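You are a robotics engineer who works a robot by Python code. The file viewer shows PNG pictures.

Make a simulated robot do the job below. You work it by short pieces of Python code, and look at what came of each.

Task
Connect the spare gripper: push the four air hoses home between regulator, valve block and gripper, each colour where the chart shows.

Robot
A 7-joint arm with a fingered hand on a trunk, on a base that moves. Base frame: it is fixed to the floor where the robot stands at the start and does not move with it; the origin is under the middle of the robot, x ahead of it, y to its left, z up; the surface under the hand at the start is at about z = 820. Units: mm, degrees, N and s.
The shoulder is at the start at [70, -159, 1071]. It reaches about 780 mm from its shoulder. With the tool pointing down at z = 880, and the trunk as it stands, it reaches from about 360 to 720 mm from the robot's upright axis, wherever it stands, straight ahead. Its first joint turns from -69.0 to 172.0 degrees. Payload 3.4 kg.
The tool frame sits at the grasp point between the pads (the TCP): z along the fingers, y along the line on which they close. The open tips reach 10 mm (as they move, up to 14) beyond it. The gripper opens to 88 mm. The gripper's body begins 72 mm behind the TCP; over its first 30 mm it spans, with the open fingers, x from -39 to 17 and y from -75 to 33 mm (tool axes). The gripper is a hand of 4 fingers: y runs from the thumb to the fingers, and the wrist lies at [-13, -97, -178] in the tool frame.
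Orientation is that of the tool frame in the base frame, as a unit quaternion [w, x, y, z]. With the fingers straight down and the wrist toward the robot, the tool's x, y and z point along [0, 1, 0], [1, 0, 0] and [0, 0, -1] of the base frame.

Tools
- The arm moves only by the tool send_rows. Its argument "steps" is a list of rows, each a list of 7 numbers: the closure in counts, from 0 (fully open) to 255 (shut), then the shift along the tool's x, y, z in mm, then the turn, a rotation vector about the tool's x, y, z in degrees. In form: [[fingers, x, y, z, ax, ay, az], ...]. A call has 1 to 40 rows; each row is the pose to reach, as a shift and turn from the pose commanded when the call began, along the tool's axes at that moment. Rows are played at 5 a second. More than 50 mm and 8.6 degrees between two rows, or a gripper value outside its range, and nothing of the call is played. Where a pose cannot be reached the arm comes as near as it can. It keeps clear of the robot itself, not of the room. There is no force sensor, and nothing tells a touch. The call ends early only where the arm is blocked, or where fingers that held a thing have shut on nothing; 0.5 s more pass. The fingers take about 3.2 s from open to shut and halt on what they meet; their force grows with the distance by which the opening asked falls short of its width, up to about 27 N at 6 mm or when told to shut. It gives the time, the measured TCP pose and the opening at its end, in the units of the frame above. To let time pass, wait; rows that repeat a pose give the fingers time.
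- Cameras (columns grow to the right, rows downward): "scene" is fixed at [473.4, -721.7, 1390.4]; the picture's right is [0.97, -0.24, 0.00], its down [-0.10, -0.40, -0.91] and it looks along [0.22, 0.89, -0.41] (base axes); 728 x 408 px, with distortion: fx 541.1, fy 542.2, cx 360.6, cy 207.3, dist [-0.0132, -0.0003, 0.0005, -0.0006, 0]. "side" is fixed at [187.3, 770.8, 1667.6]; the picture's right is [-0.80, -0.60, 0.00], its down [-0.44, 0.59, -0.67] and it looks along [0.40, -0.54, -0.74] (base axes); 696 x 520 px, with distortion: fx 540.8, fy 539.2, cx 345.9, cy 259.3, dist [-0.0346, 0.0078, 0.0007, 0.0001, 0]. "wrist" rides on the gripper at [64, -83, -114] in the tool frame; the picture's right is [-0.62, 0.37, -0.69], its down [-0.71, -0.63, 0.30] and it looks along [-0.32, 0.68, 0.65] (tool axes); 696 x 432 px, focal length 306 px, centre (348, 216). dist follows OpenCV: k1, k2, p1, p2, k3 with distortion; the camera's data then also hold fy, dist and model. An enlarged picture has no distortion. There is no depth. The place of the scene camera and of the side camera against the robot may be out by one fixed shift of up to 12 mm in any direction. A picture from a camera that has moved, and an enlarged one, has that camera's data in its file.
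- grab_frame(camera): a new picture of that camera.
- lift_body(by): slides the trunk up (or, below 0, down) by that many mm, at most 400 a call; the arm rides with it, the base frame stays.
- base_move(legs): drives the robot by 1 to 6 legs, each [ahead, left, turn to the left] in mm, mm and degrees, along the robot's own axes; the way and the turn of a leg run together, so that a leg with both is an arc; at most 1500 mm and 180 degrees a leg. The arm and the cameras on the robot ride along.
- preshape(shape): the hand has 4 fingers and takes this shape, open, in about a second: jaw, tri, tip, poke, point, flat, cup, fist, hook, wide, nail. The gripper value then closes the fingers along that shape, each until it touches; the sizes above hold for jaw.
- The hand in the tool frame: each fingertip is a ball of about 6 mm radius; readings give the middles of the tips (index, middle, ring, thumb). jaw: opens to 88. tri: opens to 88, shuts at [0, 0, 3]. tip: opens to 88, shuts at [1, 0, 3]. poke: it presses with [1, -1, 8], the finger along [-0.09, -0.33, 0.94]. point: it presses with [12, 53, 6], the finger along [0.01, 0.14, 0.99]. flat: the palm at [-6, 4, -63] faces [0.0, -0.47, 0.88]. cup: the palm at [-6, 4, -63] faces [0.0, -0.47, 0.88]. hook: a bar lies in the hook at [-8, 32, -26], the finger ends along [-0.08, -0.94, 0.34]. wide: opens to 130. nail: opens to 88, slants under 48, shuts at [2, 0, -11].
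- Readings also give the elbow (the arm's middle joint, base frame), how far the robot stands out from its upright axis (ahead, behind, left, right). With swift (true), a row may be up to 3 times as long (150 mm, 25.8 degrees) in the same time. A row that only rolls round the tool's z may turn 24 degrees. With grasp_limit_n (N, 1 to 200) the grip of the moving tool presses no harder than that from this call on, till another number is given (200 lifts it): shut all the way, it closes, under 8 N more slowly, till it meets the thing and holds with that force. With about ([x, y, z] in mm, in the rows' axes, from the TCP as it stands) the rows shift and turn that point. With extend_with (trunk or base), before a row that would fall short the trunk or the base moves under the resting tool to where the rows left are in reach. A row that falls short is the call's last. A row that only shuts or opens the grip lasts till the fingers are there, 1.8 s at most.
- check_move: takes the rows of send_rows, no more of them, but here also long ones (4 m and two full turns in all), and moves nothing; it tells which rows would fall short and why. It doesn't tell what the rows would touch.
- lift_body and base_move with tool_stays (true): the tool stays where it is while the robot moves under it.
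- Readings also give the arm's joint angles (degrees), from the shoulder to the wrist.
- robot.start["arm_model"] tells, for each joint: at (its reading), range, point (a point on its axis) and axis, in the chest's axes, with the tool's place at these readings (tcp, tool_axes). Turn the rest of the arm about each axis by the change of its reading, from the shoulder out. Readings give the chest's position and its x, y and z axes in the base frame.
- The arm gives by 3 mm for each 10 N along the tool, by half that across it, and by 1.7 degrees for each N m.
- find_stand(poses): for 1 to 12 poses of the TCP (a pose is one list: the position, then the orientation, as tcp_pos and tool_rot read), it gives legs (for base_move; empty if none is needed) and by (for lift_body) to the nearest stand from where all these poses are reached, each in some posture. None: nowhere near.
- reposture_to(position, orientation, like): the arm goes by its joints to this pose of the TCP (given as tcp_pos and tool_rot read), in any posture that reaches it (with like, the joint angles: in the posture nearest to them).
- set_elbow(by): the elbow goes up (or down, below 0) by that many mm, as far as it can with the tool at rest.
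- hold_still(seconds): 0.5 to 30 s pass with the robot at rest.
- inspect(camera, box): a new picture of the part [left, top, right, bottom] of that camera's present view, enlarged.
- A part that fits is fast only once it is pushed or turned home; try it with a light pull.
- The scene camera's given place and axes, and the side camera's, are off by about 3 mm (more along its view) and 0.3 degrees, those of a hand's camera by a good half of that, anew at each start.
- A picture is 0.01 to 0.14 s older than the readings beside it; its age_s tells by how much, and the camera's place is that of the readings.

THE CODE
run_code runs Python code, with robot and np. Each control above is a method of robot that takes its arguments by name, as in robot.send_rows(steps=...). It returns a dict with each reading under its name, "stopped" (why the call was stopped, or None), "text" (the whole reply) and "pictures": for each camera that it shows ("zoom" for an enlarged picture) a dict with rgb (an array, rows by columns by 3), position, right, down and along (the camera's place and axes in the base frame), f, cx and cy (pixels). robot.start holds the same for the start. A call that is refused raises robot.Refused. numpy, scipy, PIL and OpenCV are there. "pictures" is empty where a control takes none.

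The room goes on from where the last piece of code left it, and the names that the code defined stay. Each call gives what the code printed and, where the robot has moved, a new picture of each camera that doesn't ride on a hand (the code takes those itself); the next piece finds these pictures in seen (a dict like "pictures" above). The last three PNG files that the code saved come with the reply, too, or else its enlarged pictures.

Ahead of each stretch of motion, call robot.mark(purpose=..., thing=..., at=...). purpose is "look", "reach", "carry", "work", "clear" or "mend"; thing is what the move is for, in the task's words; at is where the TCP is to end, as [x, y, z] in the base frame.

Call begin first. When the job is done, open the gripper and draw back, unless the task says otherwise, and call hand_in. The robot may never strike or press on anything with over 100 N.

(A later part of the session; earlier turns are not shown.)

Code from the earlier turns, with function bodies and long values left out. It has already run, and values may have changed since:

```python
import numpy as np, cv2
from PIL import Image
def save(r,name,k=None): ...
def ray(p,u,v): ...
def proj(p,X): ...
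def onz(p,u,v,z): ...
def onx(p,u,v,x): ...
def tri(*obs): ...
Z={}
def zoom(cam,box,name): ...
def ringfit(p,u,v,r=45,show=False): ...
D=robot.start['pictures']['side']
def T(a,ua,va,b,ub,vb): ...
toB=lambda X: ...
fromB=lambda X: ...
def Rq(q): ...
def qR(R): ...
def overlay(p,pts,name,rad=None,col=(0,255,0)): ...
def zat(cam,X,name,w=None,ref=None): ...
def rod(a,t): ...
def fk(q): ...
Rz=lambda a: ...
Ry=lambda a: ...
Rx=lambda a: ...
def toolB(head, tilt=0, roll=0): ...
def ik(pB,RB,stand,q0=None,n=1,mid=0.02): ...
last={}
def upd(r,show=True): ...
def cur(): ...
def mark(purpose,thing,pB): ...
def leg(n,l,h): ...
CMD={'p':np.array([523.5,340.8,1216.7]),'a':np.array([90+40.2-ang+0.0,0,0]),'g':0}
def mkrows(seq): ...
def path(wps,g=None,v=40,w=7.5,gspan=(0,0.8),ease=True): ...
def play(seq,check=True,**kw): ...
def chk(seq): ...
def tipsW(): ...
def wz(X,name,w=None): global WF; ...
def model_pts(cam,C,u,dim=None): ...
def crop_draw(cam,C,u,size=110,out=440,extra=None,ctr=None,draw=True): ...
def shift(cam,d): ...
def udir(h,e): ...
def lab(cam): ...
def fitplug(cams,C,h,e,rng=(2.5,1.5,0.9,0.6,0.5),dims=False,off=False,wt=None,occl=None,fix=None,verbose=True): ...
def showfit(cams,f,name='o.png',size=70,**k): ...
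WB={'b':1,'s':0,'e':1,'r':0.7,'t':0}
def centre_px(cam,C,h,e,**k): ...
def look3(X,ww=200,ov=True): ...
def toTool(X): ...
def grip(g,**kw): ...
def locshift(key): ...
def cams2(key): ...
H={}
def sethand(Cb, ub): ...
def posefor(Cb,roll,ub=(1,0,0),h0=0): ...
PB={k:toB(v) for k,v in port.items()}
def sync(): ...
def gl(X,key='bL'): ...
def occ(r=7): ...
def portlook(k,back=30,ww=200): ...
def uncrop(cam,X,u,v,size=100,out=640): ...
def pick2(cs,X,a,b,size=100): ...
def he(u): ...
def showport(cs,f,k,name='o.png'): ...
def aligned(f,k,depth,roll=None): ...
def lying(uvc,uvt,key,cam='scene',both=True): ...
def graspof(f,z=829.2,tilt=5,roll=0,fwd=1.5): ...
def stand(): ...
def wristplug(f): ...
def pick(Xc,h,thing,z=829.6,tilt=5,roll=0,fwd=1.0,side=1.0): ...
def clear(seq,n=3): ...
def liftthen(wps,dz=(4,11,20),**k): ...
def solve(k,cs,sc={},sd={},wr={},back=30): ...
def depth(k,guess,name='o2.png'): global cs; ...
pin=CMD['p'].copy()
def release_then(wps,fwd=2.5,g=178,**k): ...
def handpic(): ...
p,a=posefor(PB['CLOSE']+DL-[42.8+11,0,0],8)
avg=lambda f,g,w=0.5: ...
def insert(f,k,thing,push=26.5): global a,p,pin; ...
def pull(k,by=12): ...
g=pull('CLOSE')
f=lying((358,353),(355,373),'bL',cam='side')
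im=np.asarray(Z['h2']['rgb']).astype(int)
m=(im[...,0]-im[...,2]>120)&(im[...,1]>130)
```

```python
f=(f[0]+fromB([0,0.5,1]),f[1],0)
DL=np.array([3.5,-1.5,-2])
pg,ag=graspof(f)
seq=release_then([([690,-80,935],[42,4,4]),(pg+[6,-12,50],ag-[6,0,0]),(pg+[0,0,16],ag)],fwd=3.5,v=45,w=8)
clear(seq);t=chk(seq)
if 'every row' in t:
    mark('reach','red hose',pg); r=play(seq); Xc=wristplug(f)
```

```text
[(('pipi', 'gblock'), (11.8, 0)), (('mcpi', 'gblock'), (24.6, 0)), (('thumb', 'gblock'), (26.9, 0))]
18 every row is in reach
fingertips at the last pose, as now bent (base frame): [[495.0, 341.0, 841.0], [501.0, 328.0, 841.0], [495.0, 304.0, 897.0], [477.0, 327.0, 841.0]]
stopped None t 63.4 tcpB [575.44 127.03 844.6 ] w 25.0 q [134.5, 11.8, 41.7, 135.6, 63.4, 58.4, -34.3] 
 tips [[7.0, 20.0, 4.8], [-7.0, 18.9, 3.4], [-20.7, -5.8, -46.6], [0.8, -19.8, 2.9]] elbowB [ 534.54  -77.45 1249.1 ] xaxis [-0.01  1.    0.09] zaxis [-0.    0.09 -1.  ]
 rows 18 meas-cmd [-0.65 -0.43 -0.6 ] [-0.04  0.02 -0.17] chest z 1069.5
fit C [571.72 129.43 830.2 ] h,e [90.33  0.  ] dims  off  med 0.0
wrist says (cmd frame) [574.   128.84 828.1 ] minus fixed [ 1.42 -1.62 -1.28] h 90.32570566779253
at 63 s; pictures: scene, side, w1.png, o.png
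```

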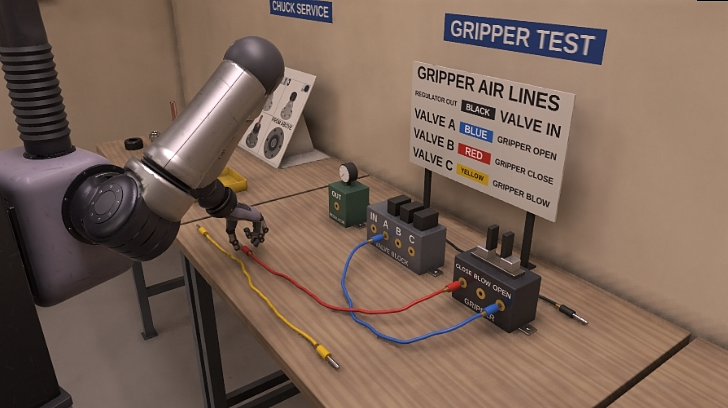

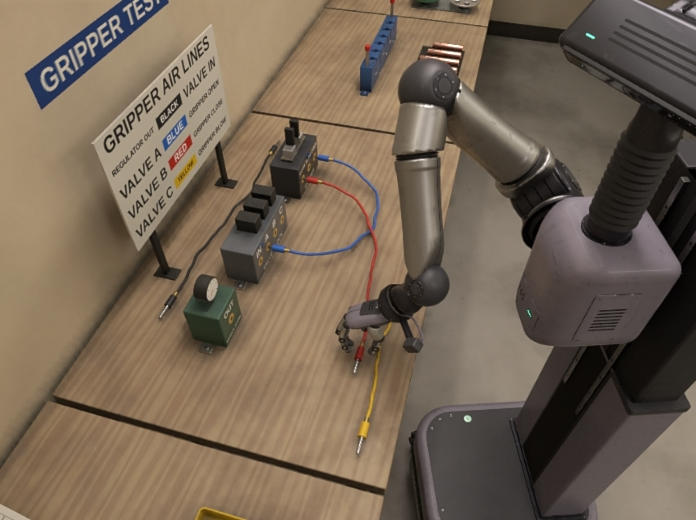

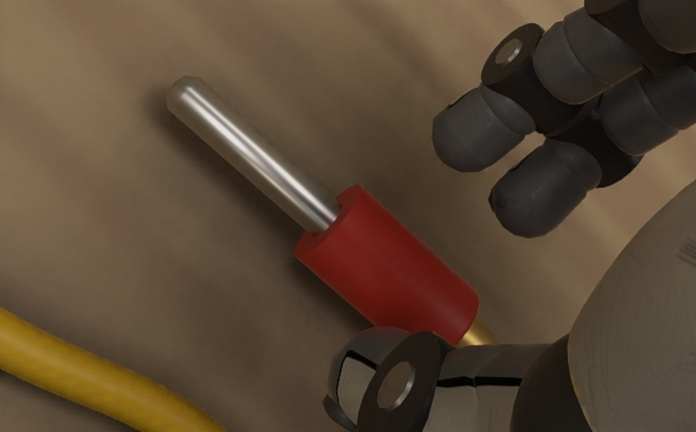

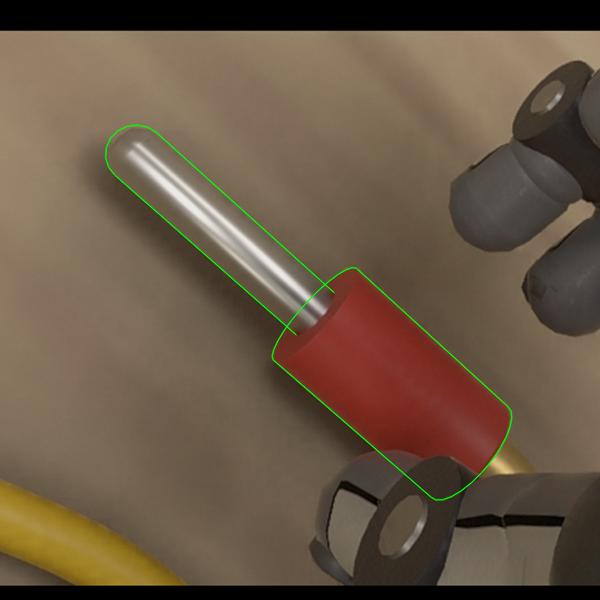

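```python
r=pick(Xc,90.5,'red hose',829.3,fwd=1.8,side=1.5)
w=handpic()
```

```text
stopped None t 66.3 tcpB [574.61 126.28 831.  ] w 9.2 q [131.8, 10.4, 40.5, 135.0, 60.1, 59.1, -31.4] 
 tips [[8.1, 9.3, 4.1], [-7.3, 12.0, 3.7], [-21.4, -5.8, -52.0], [0.4, -10.5, 2.8]] elbowB [ 536.64  -68.6  1240.6 ] xaxis [-0.01  1.    0.09] zaxis [ 0.    0.09 -1.  ]
 rows 5 meas-cmd [-0.9  -0.77  1.7 ] [ 0.02 -0.07  0.05] chest z 1069.5
at 66 s; pictures: scene, side, w1.png
```

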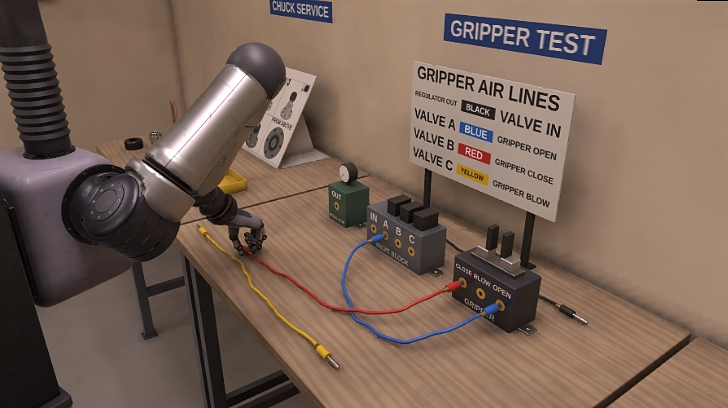

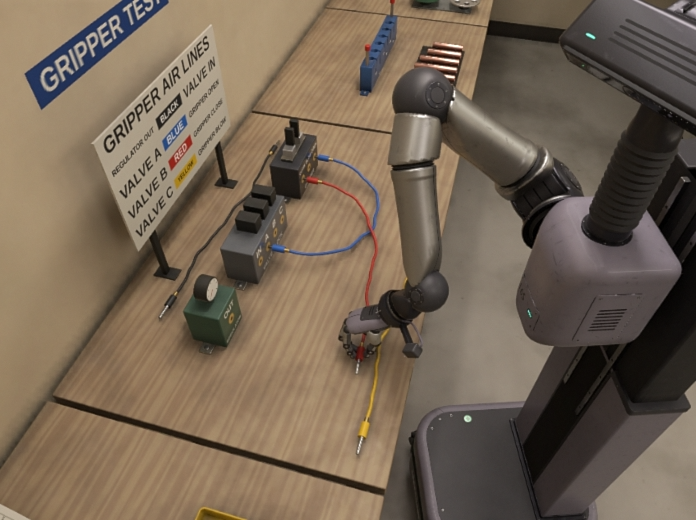

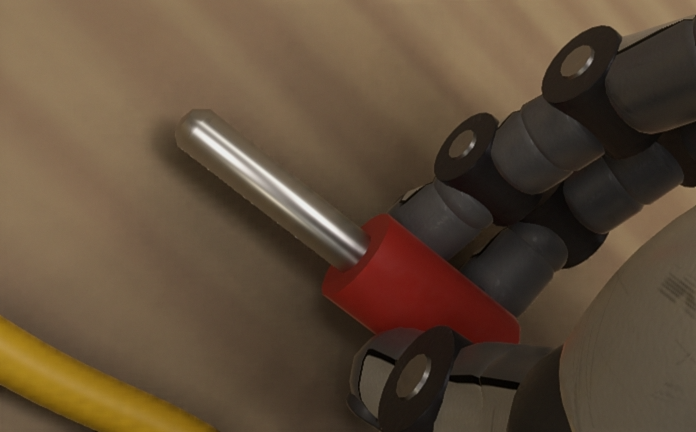

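```python
DL=np.array([4.5,-0.5,-1.5]);H.update(c=np.array([1,-1.5,4.5]),u=np.array([0.993,-0.11,0.04]))
p,a=posefor(PB['B']+DL-[42.8+11,0,0],12);print(p,a)
seq=liftthen([([650,75,890],[56,4,4]),([722,-35,900],[14,2,10]),([p[0]-12,p[1]+3,p[2]+14],[a[0]+2,a[1],12]),(p,a)],v=32,w=8)
if clear(seq)>8:
    mark('carry','red hose',p); r=play(seq); cs=portlook('B')
```

```text
[760.63 -90.6  869.38] [-6.46  0.96 12.  ]
[(('pipi', 'valve'), (42.8, 17)), (('thumb', 'sol'), (45.3, 17)), (('mcpi', 'valve'), (45.8, 17))]
stopped None t 70.4 tcpB [760.08 -92.26 868.8 ] w 9.3 q [131.0, 35.3, 24.9, 91.5, 111.4, 77.3, -32.9] 
 tips [[8.1, 9.3, 4.1], [-8.7, 11.9, 3.4], [-21.2, -3.0, -54.8], [0.4, -10.5, 2.8]] elbowB [ 549.6  -192.54 1203.9 ] xaxis [ 0.99 -0.11  0.02] zaxis [ 0.04  0.2  -0.98]
 rows 18 meas-cmd [-0.55 -1.67 -0.58] [-0.18  0.08  0.25] chest z 1070.1
at 70 s; pictures: scene, side, h2.png, w1.png, o.png
```

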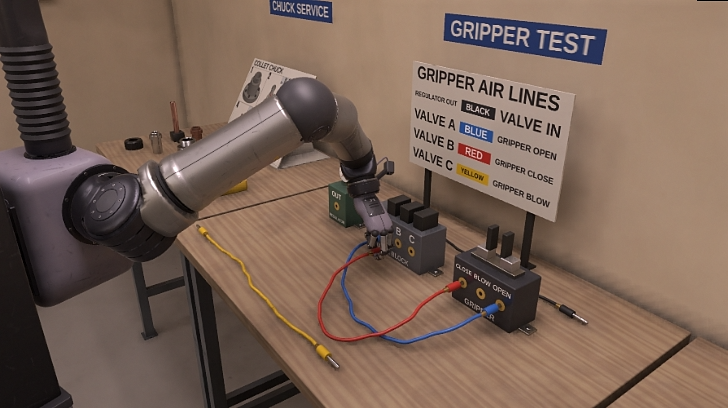

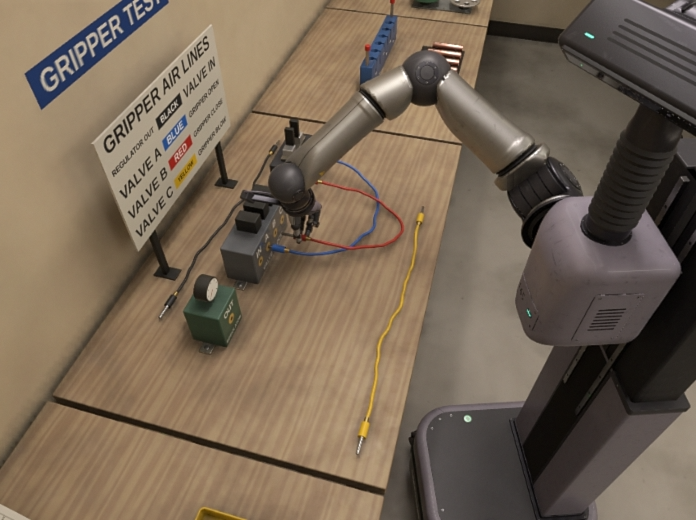

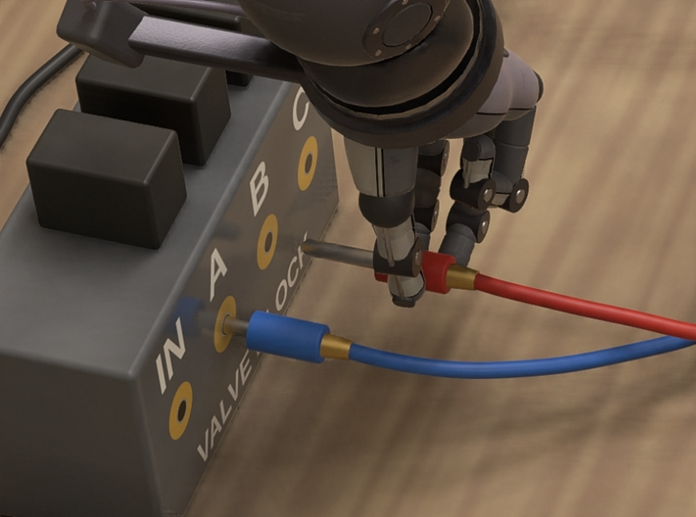

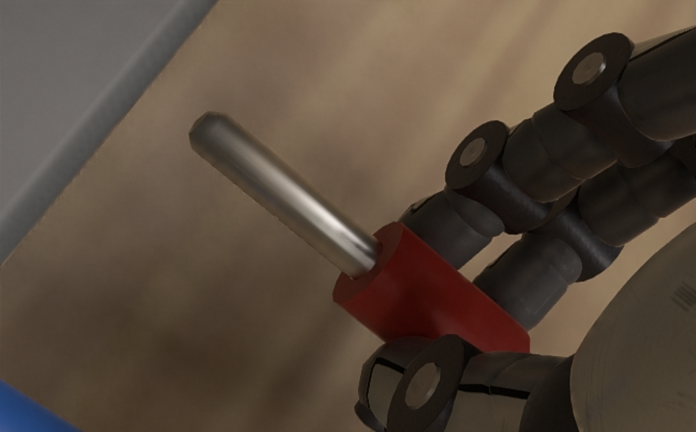

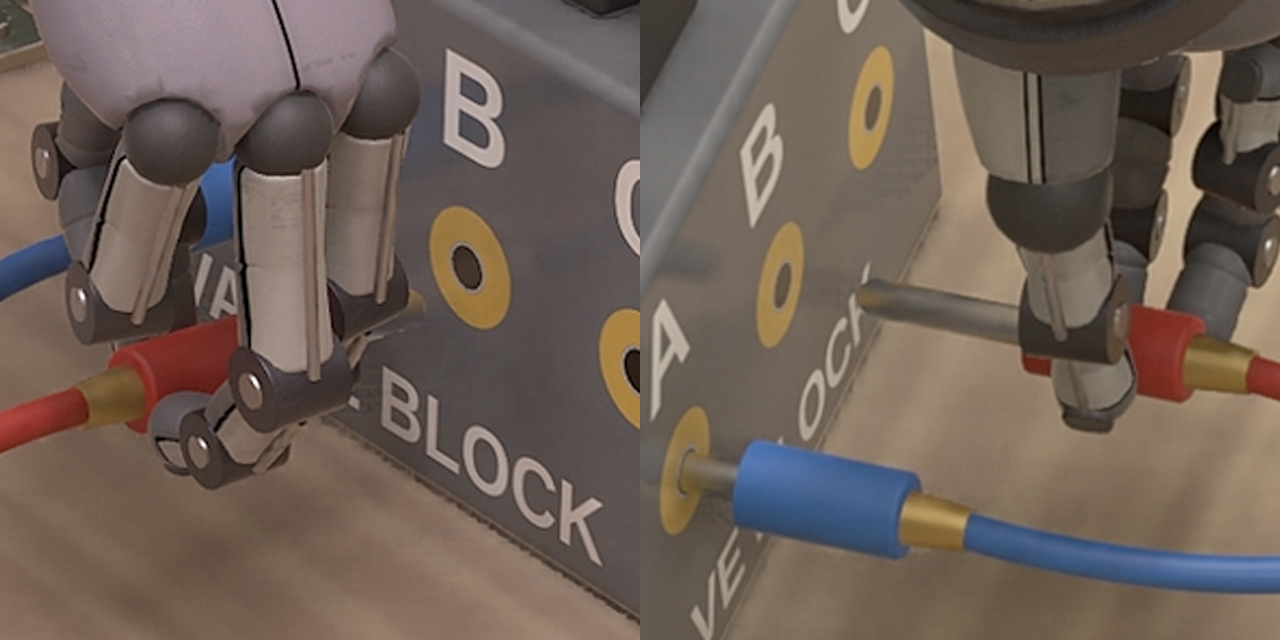

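```python
f=solve('B',cs,{'fer':(78,407),'tip':(408,306)},{'tip':(875,299),'fer':(1253,373)},{'tip':(213,135),'face':(367,264)})
g=fitplug(cs,*f,wt=WB,occl=occ(8),rng=(.8,.5,.4)); print(toB(g[0]+42.8*udir(g[1],g[2]))-PB['B'])
```

```text
cost 8.85 wrist shift [-1.1  -0.73 -4.23] sd h,e [0.27 0.28]
tip-port [-11.82  -2.69  -1.37] ctr-port [-54.59  -1.39  -0.41] h,e -1.7400320018137163 -1.2856699576487842
fit C [756.67 -89.35 866.48] h,e [-1.57 -1.47] dims  off  med 0.0
[-11.82  -2.7   -1.42]
at 70 s; pictures: o.png, o2.png
```

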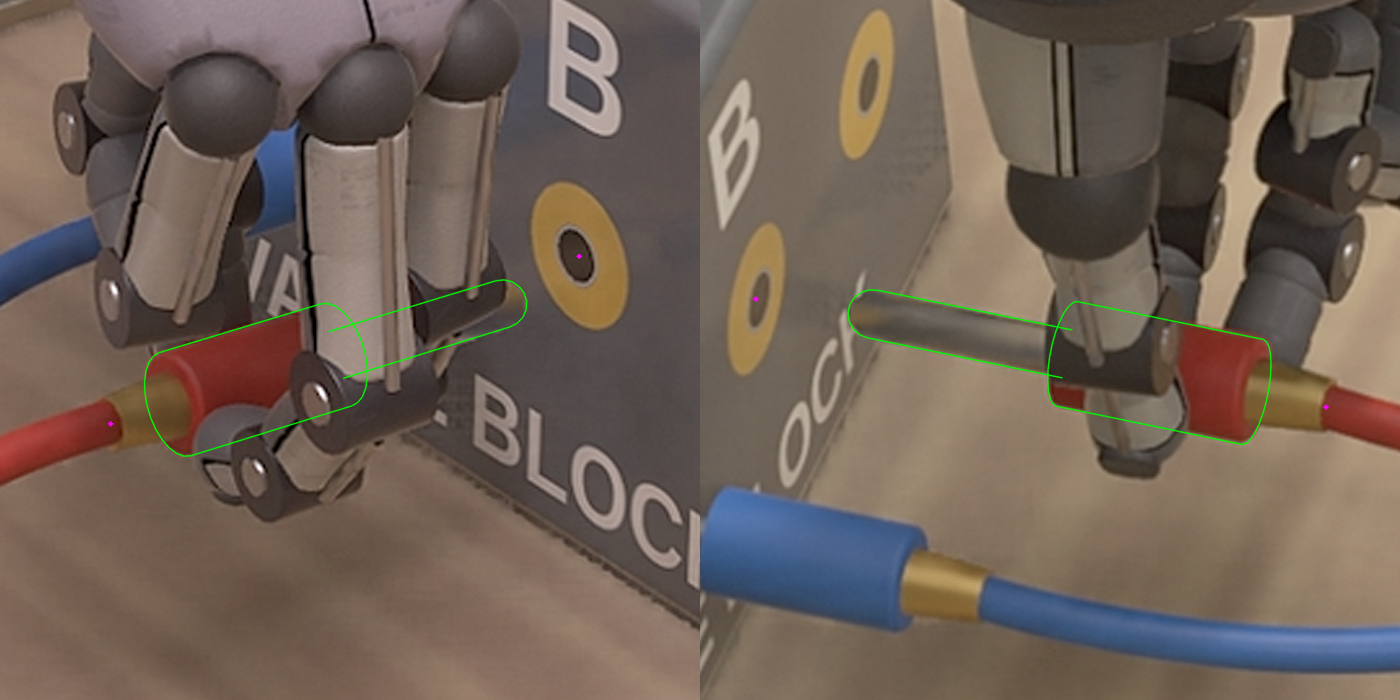

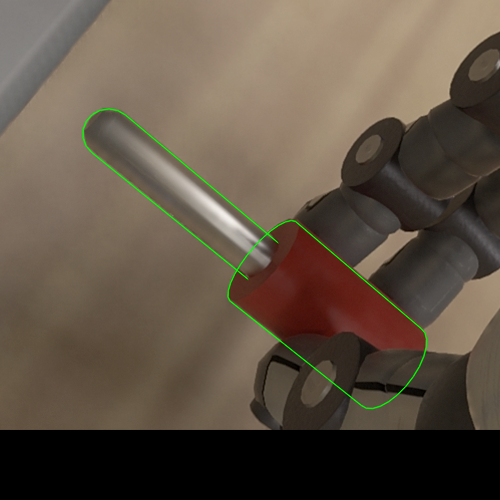

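```python
if insert(avg(f,g),'B','red hose'):
    g=pull('B',11.5)
    f=lying((324,352),(337,367),'yR')
    Image.open('o3.png').save('o4.png')
```

```text
in hand {'c': array([0.38, 0.08, 4.53]), 'u': array([ 1.  , -0.08,  0.06])}
stopped None t 71.9 tcpB [778.52 -90.2  868.7 ] w 9.3 q [129.0, 34.1, 25.7, 87.5, 110.6, 76.5, -35.2] 
 tips [[8.1, 9.3, 4.1], [-8.7, 11.9, 3.4], [-21.2, -3.0, -54.8], [0.4, -10.5, 2.8]] elbowB [ 554.42 -182.51 1197.1 ] xaxis [ 1.   -0.09  0.04] zaxis [ 0.06  0.2  -0.98]
 rows 6 meas-cmd [-0.81 -1.05 -1.04] [-0.18 -0.08 -0.17] chest z 1070.0
tip-port [7.06 0.72 0.48] ctr-port [-35.74   0.72   0.48] h,e 0.0 0.0
stopped None t 73.6 tcpB [795.13 -90.09 868.9 ] w 9.8 q [125.9, 32.7, 26.8, 81.5, 111.6, 77.3, -38.5] 
 tips [[7.0, 9.8, 2.6], [-8.7, 11.9, 3.4], [-21.2, -3.0, -54.8], [-1.6, -11.0, 2.3]] elbowB [ 562.21 -175.58 1194.3 ] xaxis [ 1.   -0.09  0.04] zaxis [ 0.06  0.2  -0.98]
 rows 6 meas-cmd [-3.71 -0.88 -0.6 ] [-0.14  0.13 -0.03] chest z 1069.7
tip-port [18.93  0.4   0.55] ctr-port [-23.87   0.4    0.55] h,e 0.0 0.0
stopped None t 74.7 tcpB [789.53 -89.82 868.4 ] w 8.5 q [127.5, 33.4, 26.4, 84.4, 110.9, 76.8, -36.8] 
 tips [[6.3, 11.0, 4.5], [-8.7, 11.9, 3.4], [-21.2, -3.0, -54.8], [1.2, -10.8, 2.6]] elbowB [ 557.58 -181.06 1197.2 ] xaxis [ 1.   -0.09  0.04] zaxis [ 0.06  0.2  -0.98]
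 rows 4 meas-cmd [ 2.2  -0.61 -1.1 ] [ 0.04 -0.16  0.08] chest z 1070.8
tip-port [18.87  0.85  0.27] ctr-port [-23.93   0.85   0.27] h,e 0.0 0.0
fit C [ 528.92 -250.56  828.27] h,e [-89.82   0.  ] dims  off  med 0.001
fit C [ 528.9  -250.57  828.29] h,e [-89.97   0.  ] dims  off  med 0.005
at 75 s; pictures: scene, side, h2.png, o.png, o4.png
```

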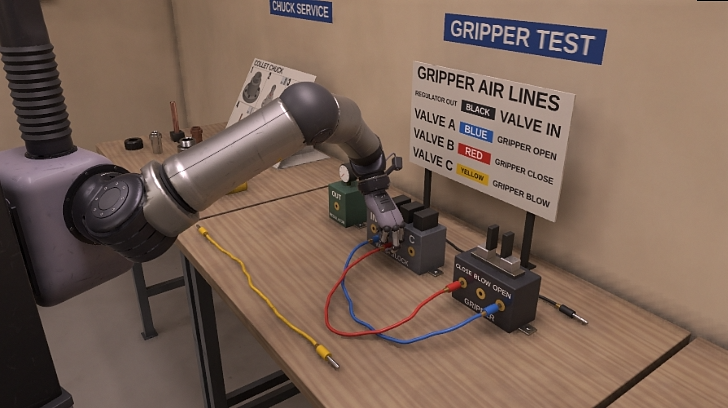

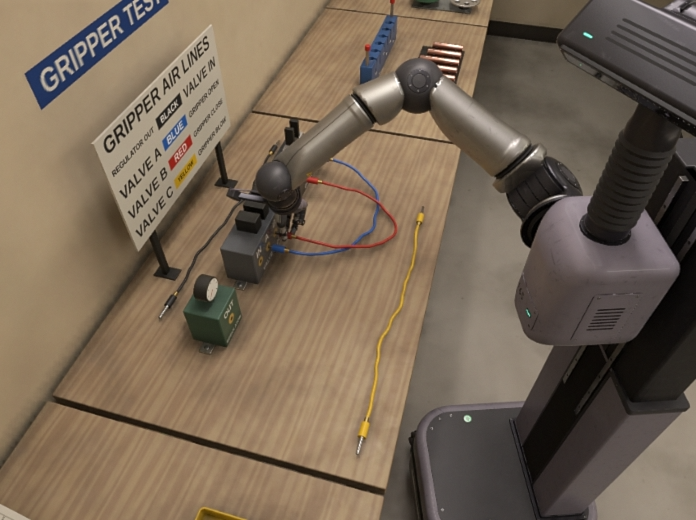

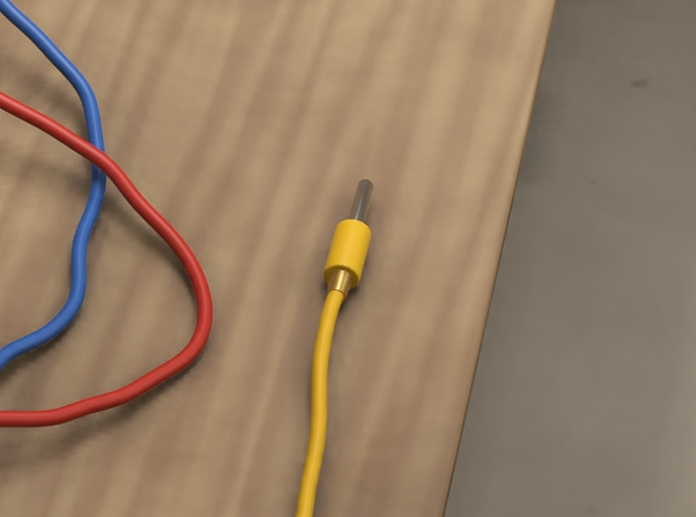

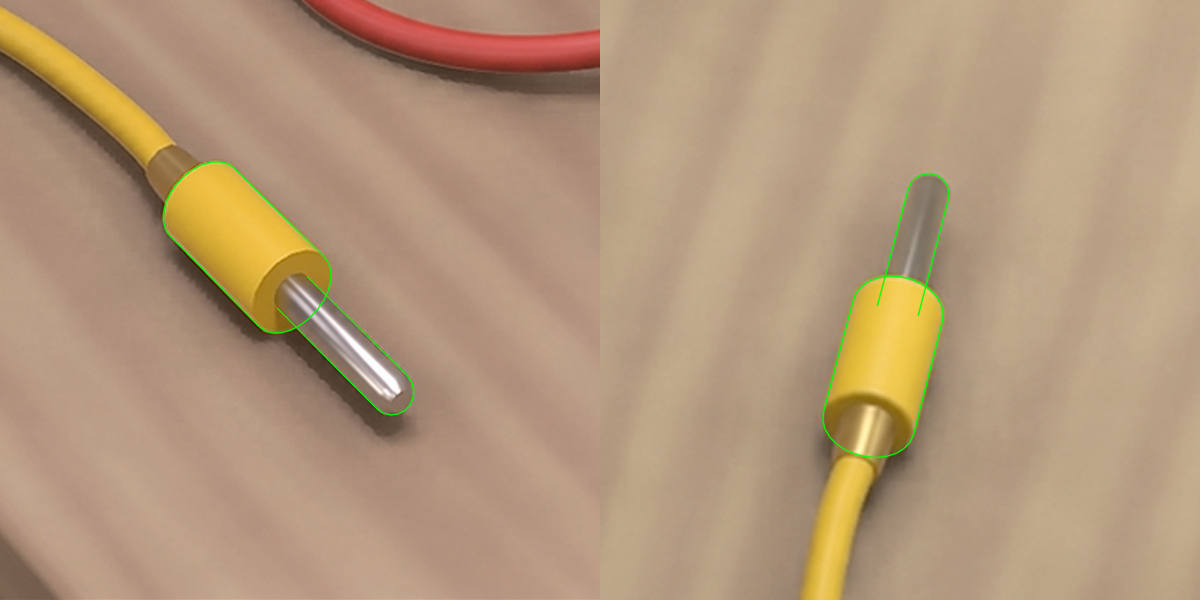

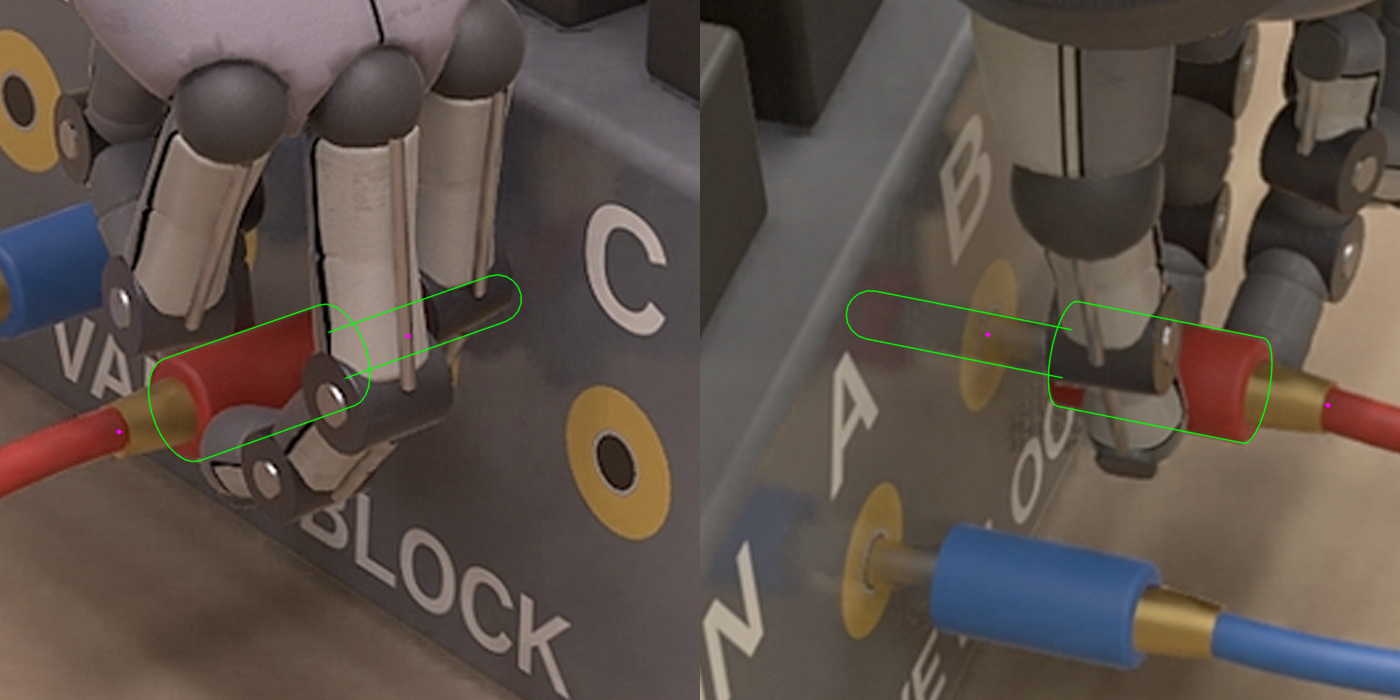

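```python
DL=np.array([6.5,-2.5,-1.5])
pg,ag=graspof(f)
seq=release_then([([670,-165,920],[-45,4,6]),(pg+[12,6,48],ag+[6,0,0]),(pg+[0,0,16],ag)],g=184,v=42,w=8)
clear(seq);t=chk(seq)
if 'every row' in t:
    mark('reach','yellow hose',pg); r=play(seq)
    def seat(k,name=None):
        X=fromB(PB[k]-[25,0,0]); zat('scene',X,'h1');zat('side',X,'h2');cs=cams2(k)
        g=fitplug(cs,fromB(PB[k]-[23.6,0,0]),0,0,wt=WB,rng=(2,1.2,.8,.5,.4),verbose=False)
        print(k,'depth etc',toB(g[0])-PB[k]+[42.8,0,0],np.array(g[1:]))
        return np.vstack([crop_draw(c,g[0],udir(g[1],g[2]),70,330,ctr=g[0],draw=False) for c in cs])
    ims=[seat(k) for k in ('A','B')]
    Image.fromarray(np.hstack(ims)).save('o5.png')
    Xc=wristplug(f)
```

```text
[(('pipi', 'valve'), (13.0, 0)), (('thumb', 'sol'), (18.7, 0)), (('mcpi', 'sol'), (22.0, 0))]
17 every row is in reach
fingertips at the last pose, as now bent (base frame): [[583.0, -49.0, 840.0], [577.0, -35.0, 840.0], [584.0, -13.0, 897.0], [601.0, -35.0, 841.0]]
stopped None t 78.7 tcpB [ 534.68 -252.88  843.4 ] w 22.9 q [164.3, 43.9, -26.7, 119.4, 136.7, 71.7, 19.0] 
 tips [[6.7, 18.8, 3.8], [-7.4, 19.1, 3.8], [-20.3, -6.5, -46.0], [-0.4, -19.9, 3.9]] elbowB [ 453.94 -273.55 1249.2 ] xaxis [-0.   -1.    0.08] zaxis [ 0.   -0.08 -1.  ]
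 rows 17 meas-cmd [-0.72 -1.3  -1.8 ] [ 0.26 -0.17 -0.04] chest z 1071.1
A depth etc [19.69 -0.05 -0.09] [0.53 1.19]
B depth etc [18.93  0.66  0.01] [-0.94  0.35]
fit C [ 537.17 -252.73  830.64] h,e [-90.29   0.  ] dims  off  med 0.0
wrist says (cmd frame) [ 535.99 -250.14  829.3 ] minus fixed [7.08 0.43 1.01] h -90.28734378512159
at 79 s; pictures: scene, side, o5.png, w1.png, o.png
```

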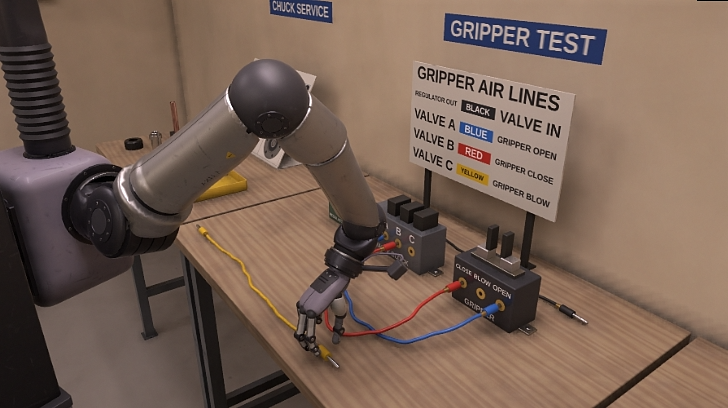

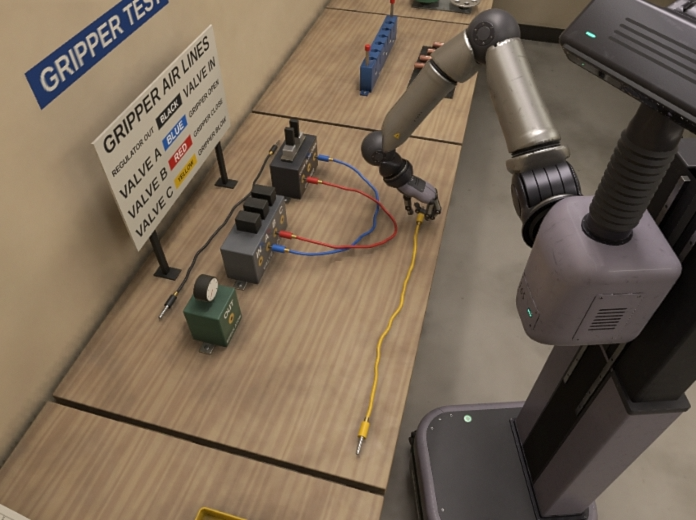

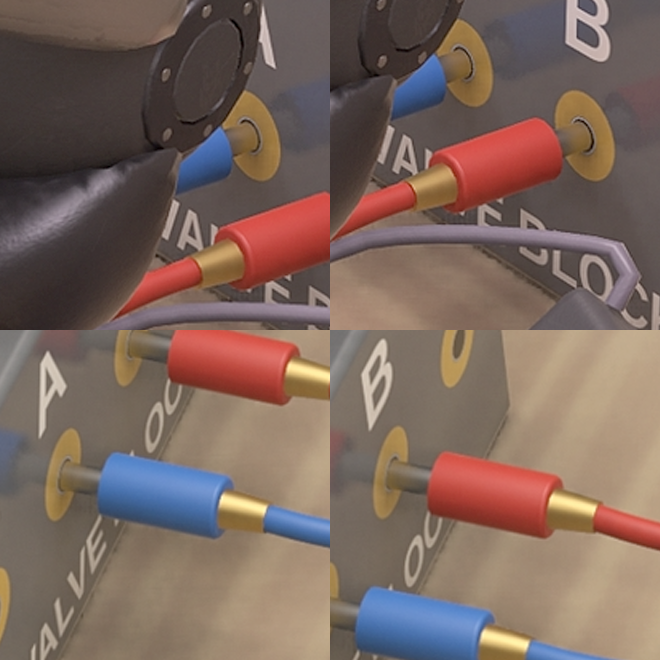

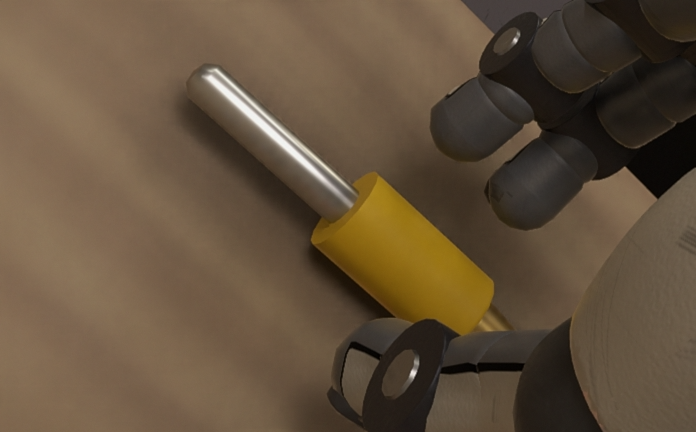

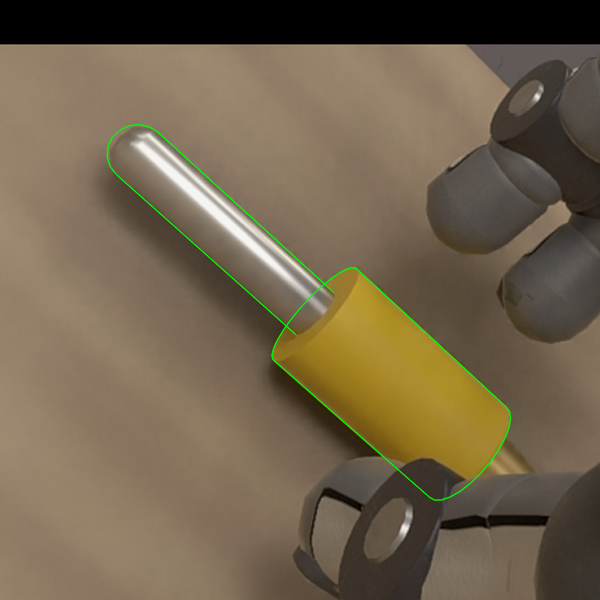

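```python
r=pick(Xc,-90.1,'yellow hose',829.9,fwd=1.3,side=1.2)
w=handpic()
```

```text
stopped None t 81.4 tcpB [ 533.76 -249.5   829.6 ] w 9.4 q [161.4, 45.3, -25.4, 119.3, 135.6, 69.7, 20.3] 
 tips [[7.3, 10.5, 3.6], [-8.3, 10.9, 3.0], [-20.3, -5.8, -51.9], [0.1, -10.5, 2.0]] elbowB [ 462.94 -277.43 1242.  ] xaxis [-0.   -1.    0.08] zaxis [ 0.   -0.08 -1.  ]
 rows 5 meas-cmd [-1.03 -0.66 -0.3 ] [ 0.2  -0.08  0.08] chest z 1071.1
at 81 s; pictures: scene, side, w1.png
```

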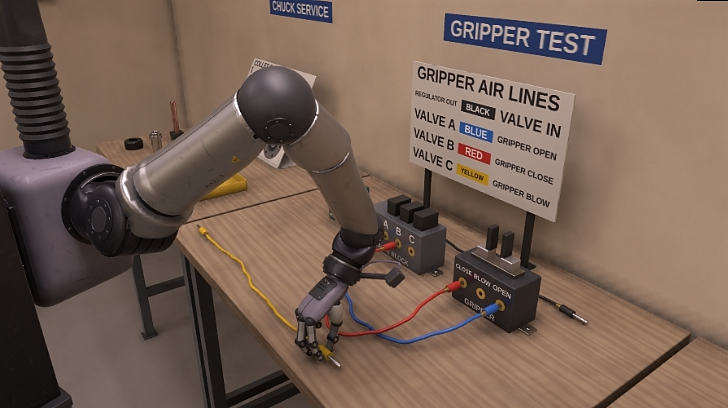

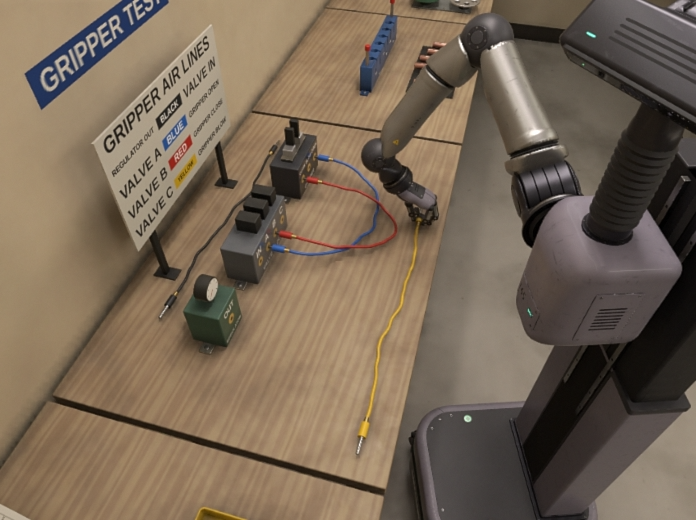

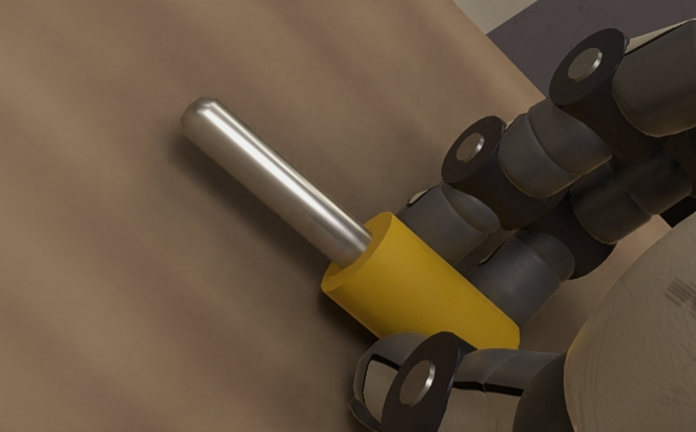

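```python
DL=np.array([5.,0,-1.2]);H.update(c=np.array([1,-1.0,4.6]),u=np.array([0.997,-0.06,0.05]))
p,a=posefor(PB['BLOW']+DL-[42.8+11,0,0],4);print(p,a)
seq=liftthen([([585,-292,898],[-66,4,1]),([680,-316,905],[-28,3,3])],v=32,w=8)
clear([(p+[34,0,0],a,0)],5)
if clear(seq)>8:
    mark('carry','yellow hose',p); r=play(seq)
```

```text
[ 761.18 -317.37  869.71] [-3.45  2.63  4.  ]
[(('pipi', 'gblock'), (8.8, 0)), (('thumb', 'jaws'), (23.2, 0)), (('thumb', 'gblock'), (24.6, 0)), (('mcpi', 'gblock'), (25.6, 0)), (('mcpi', 'jaws'), (25.8, 0))]
[(('cam', 'gfing'), (71.3, 12)), (('cam', 'jaws'), (94.4, 12)), (('brk', 'gfing'), (105.1, 12))]
stopped None t 84.6 tcpB [ 678.48 -316.47  903.  ] w 8.3 q [159.2, 36.3, -20.4, 102.8, 116.4, 69.5, -36.5] 
 tips [[7.9, 10.0, 3.2], [-8.3, 10.9, 3.0], [-21.1, -4.0, -55.8], [-0.8, -11.5, 2.8]] elbowB [ 466.63 -240.61 1266.5 ] xaxis [ 0.88 -0.47  0.06] zaxis [ 0.07  0.02 -1.  ]
 rows 13 meas-cmd [-1.52 -0.47 -2.  ] [-0.24 -0.06 -0.03] chest z 1071.5
at 85 s; pictures: scene, side
```

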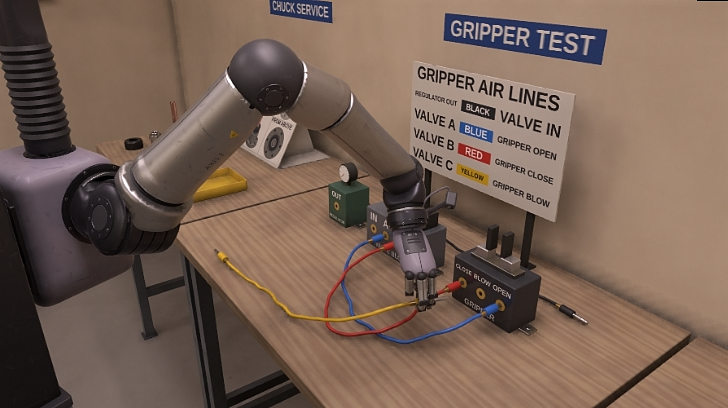

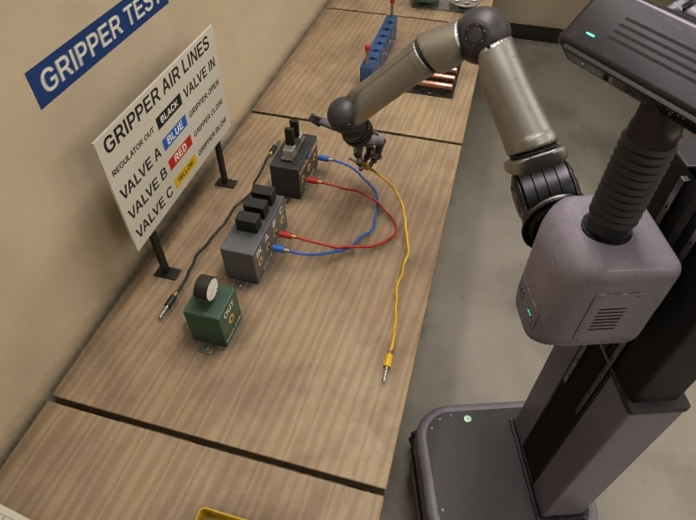

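```python
seq=path([([p[0]-14,p[1],p[2]+24],[a[0]-5,a[1],4]),(p,a)],v=28,w=8)
r=play(seq); cs=portlook('BLOW')
```

```text
stopped None t 86.4 tcpB [ 761.27 -318.64  867.8 ] w 8.6 q [146.0, 41.5, -11.1, 90.0, 106.3, 60.4, -54.6] 
 tips [[7.9, 10.0, 3.2], [-8.3, 10.9, 3.0], [-21.1, -4.0, -55.8], [-0.8, -11.5, 2.8]] elbowB [ 508.17 -244.87 1224.1 ] xaxis [ 1.   -0.07  0.05] zaxis [ 0.05  0.06 -1.  ]
 rows 6 meas-cmd [ 0.09 -1.27 -1.91] [-0.14 -0.06 -0.18] chest z 1071.5
at 86 s; pictures: scene, side, h2.png, w1.png, o.png
```

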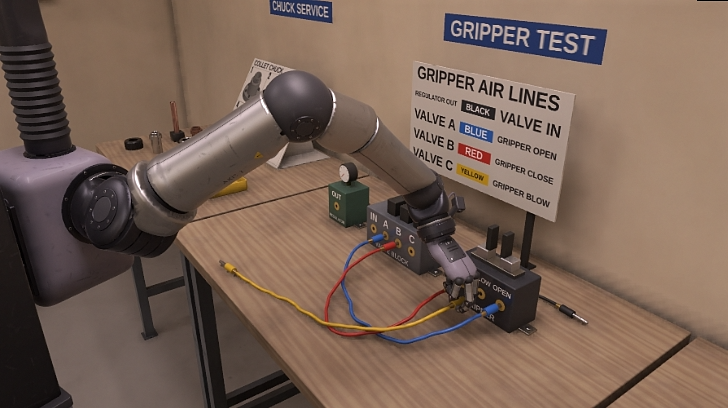

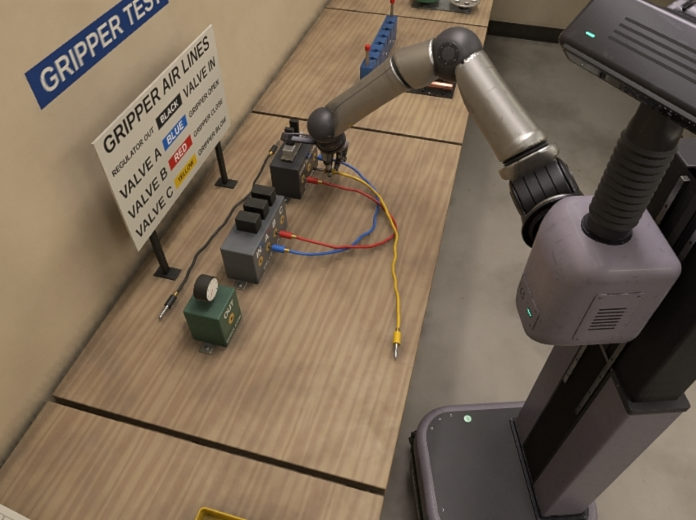

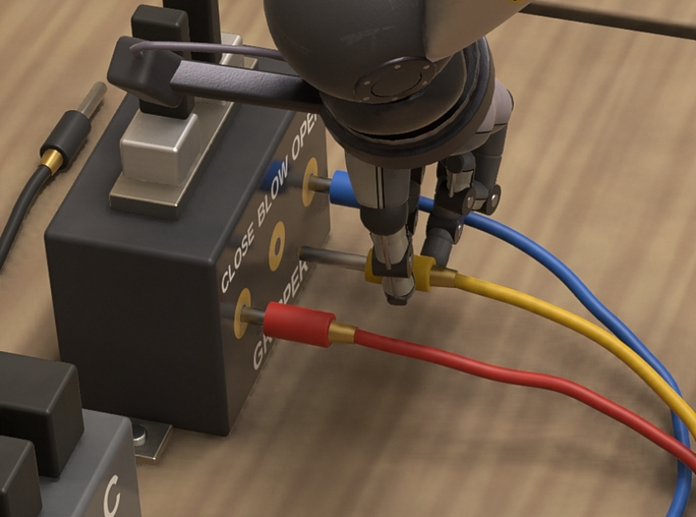

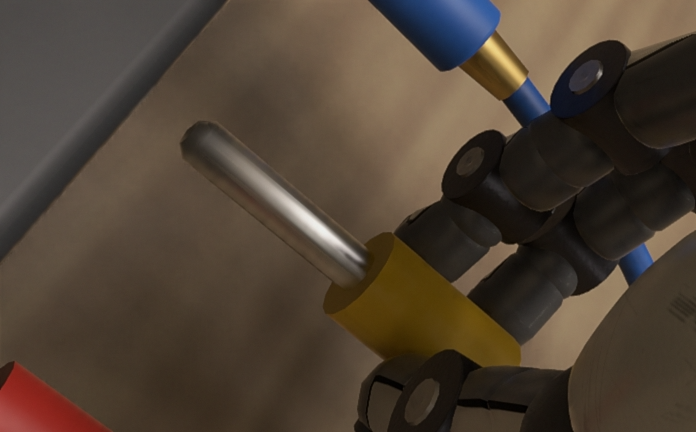

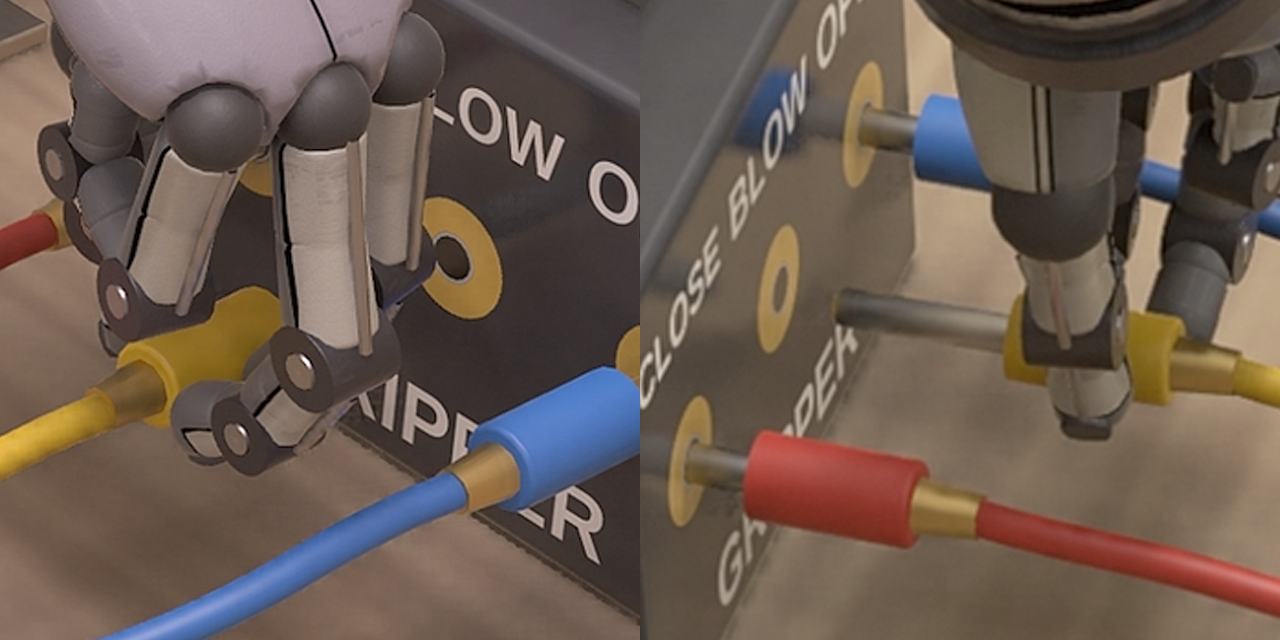

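```python
f=solve('BLOW',cs,{'fer':(103,410)},{'tip':(851,307),'fer':(1237,374)},{'tip':(203,145),'face':(359,273)})
g=fitplug(cs,*f,wt=WB,occl=occ(8),rng=(.8,.5,.4)); print(toB(g[0]+42.8*udir(g[1],g[2]))-PB['BLOW'])
print('far',toB(onz(D,397,338,829)),toB(onz(D,396,358,829)))
```

```text
cost 1.84 wrist shift [-0.51 -1.4  -2.38] sd h,e [0.64 0.65]
tip-port [-9.81  2.83  1.2 ] ctr-port [-52.6    2.07   0.65] h,e 1.01556804034086 0.7492822122657079
fit C [ 758.79 -313.84  867.25] h,e [1.1 0.4] dims  off  med 0.0
[-9.68  3.12  1.11]
far [514.59  78.7  829.  ] [507.61 121.44 829.  ]
at 86 s; pictures: o.png, o2.png
```

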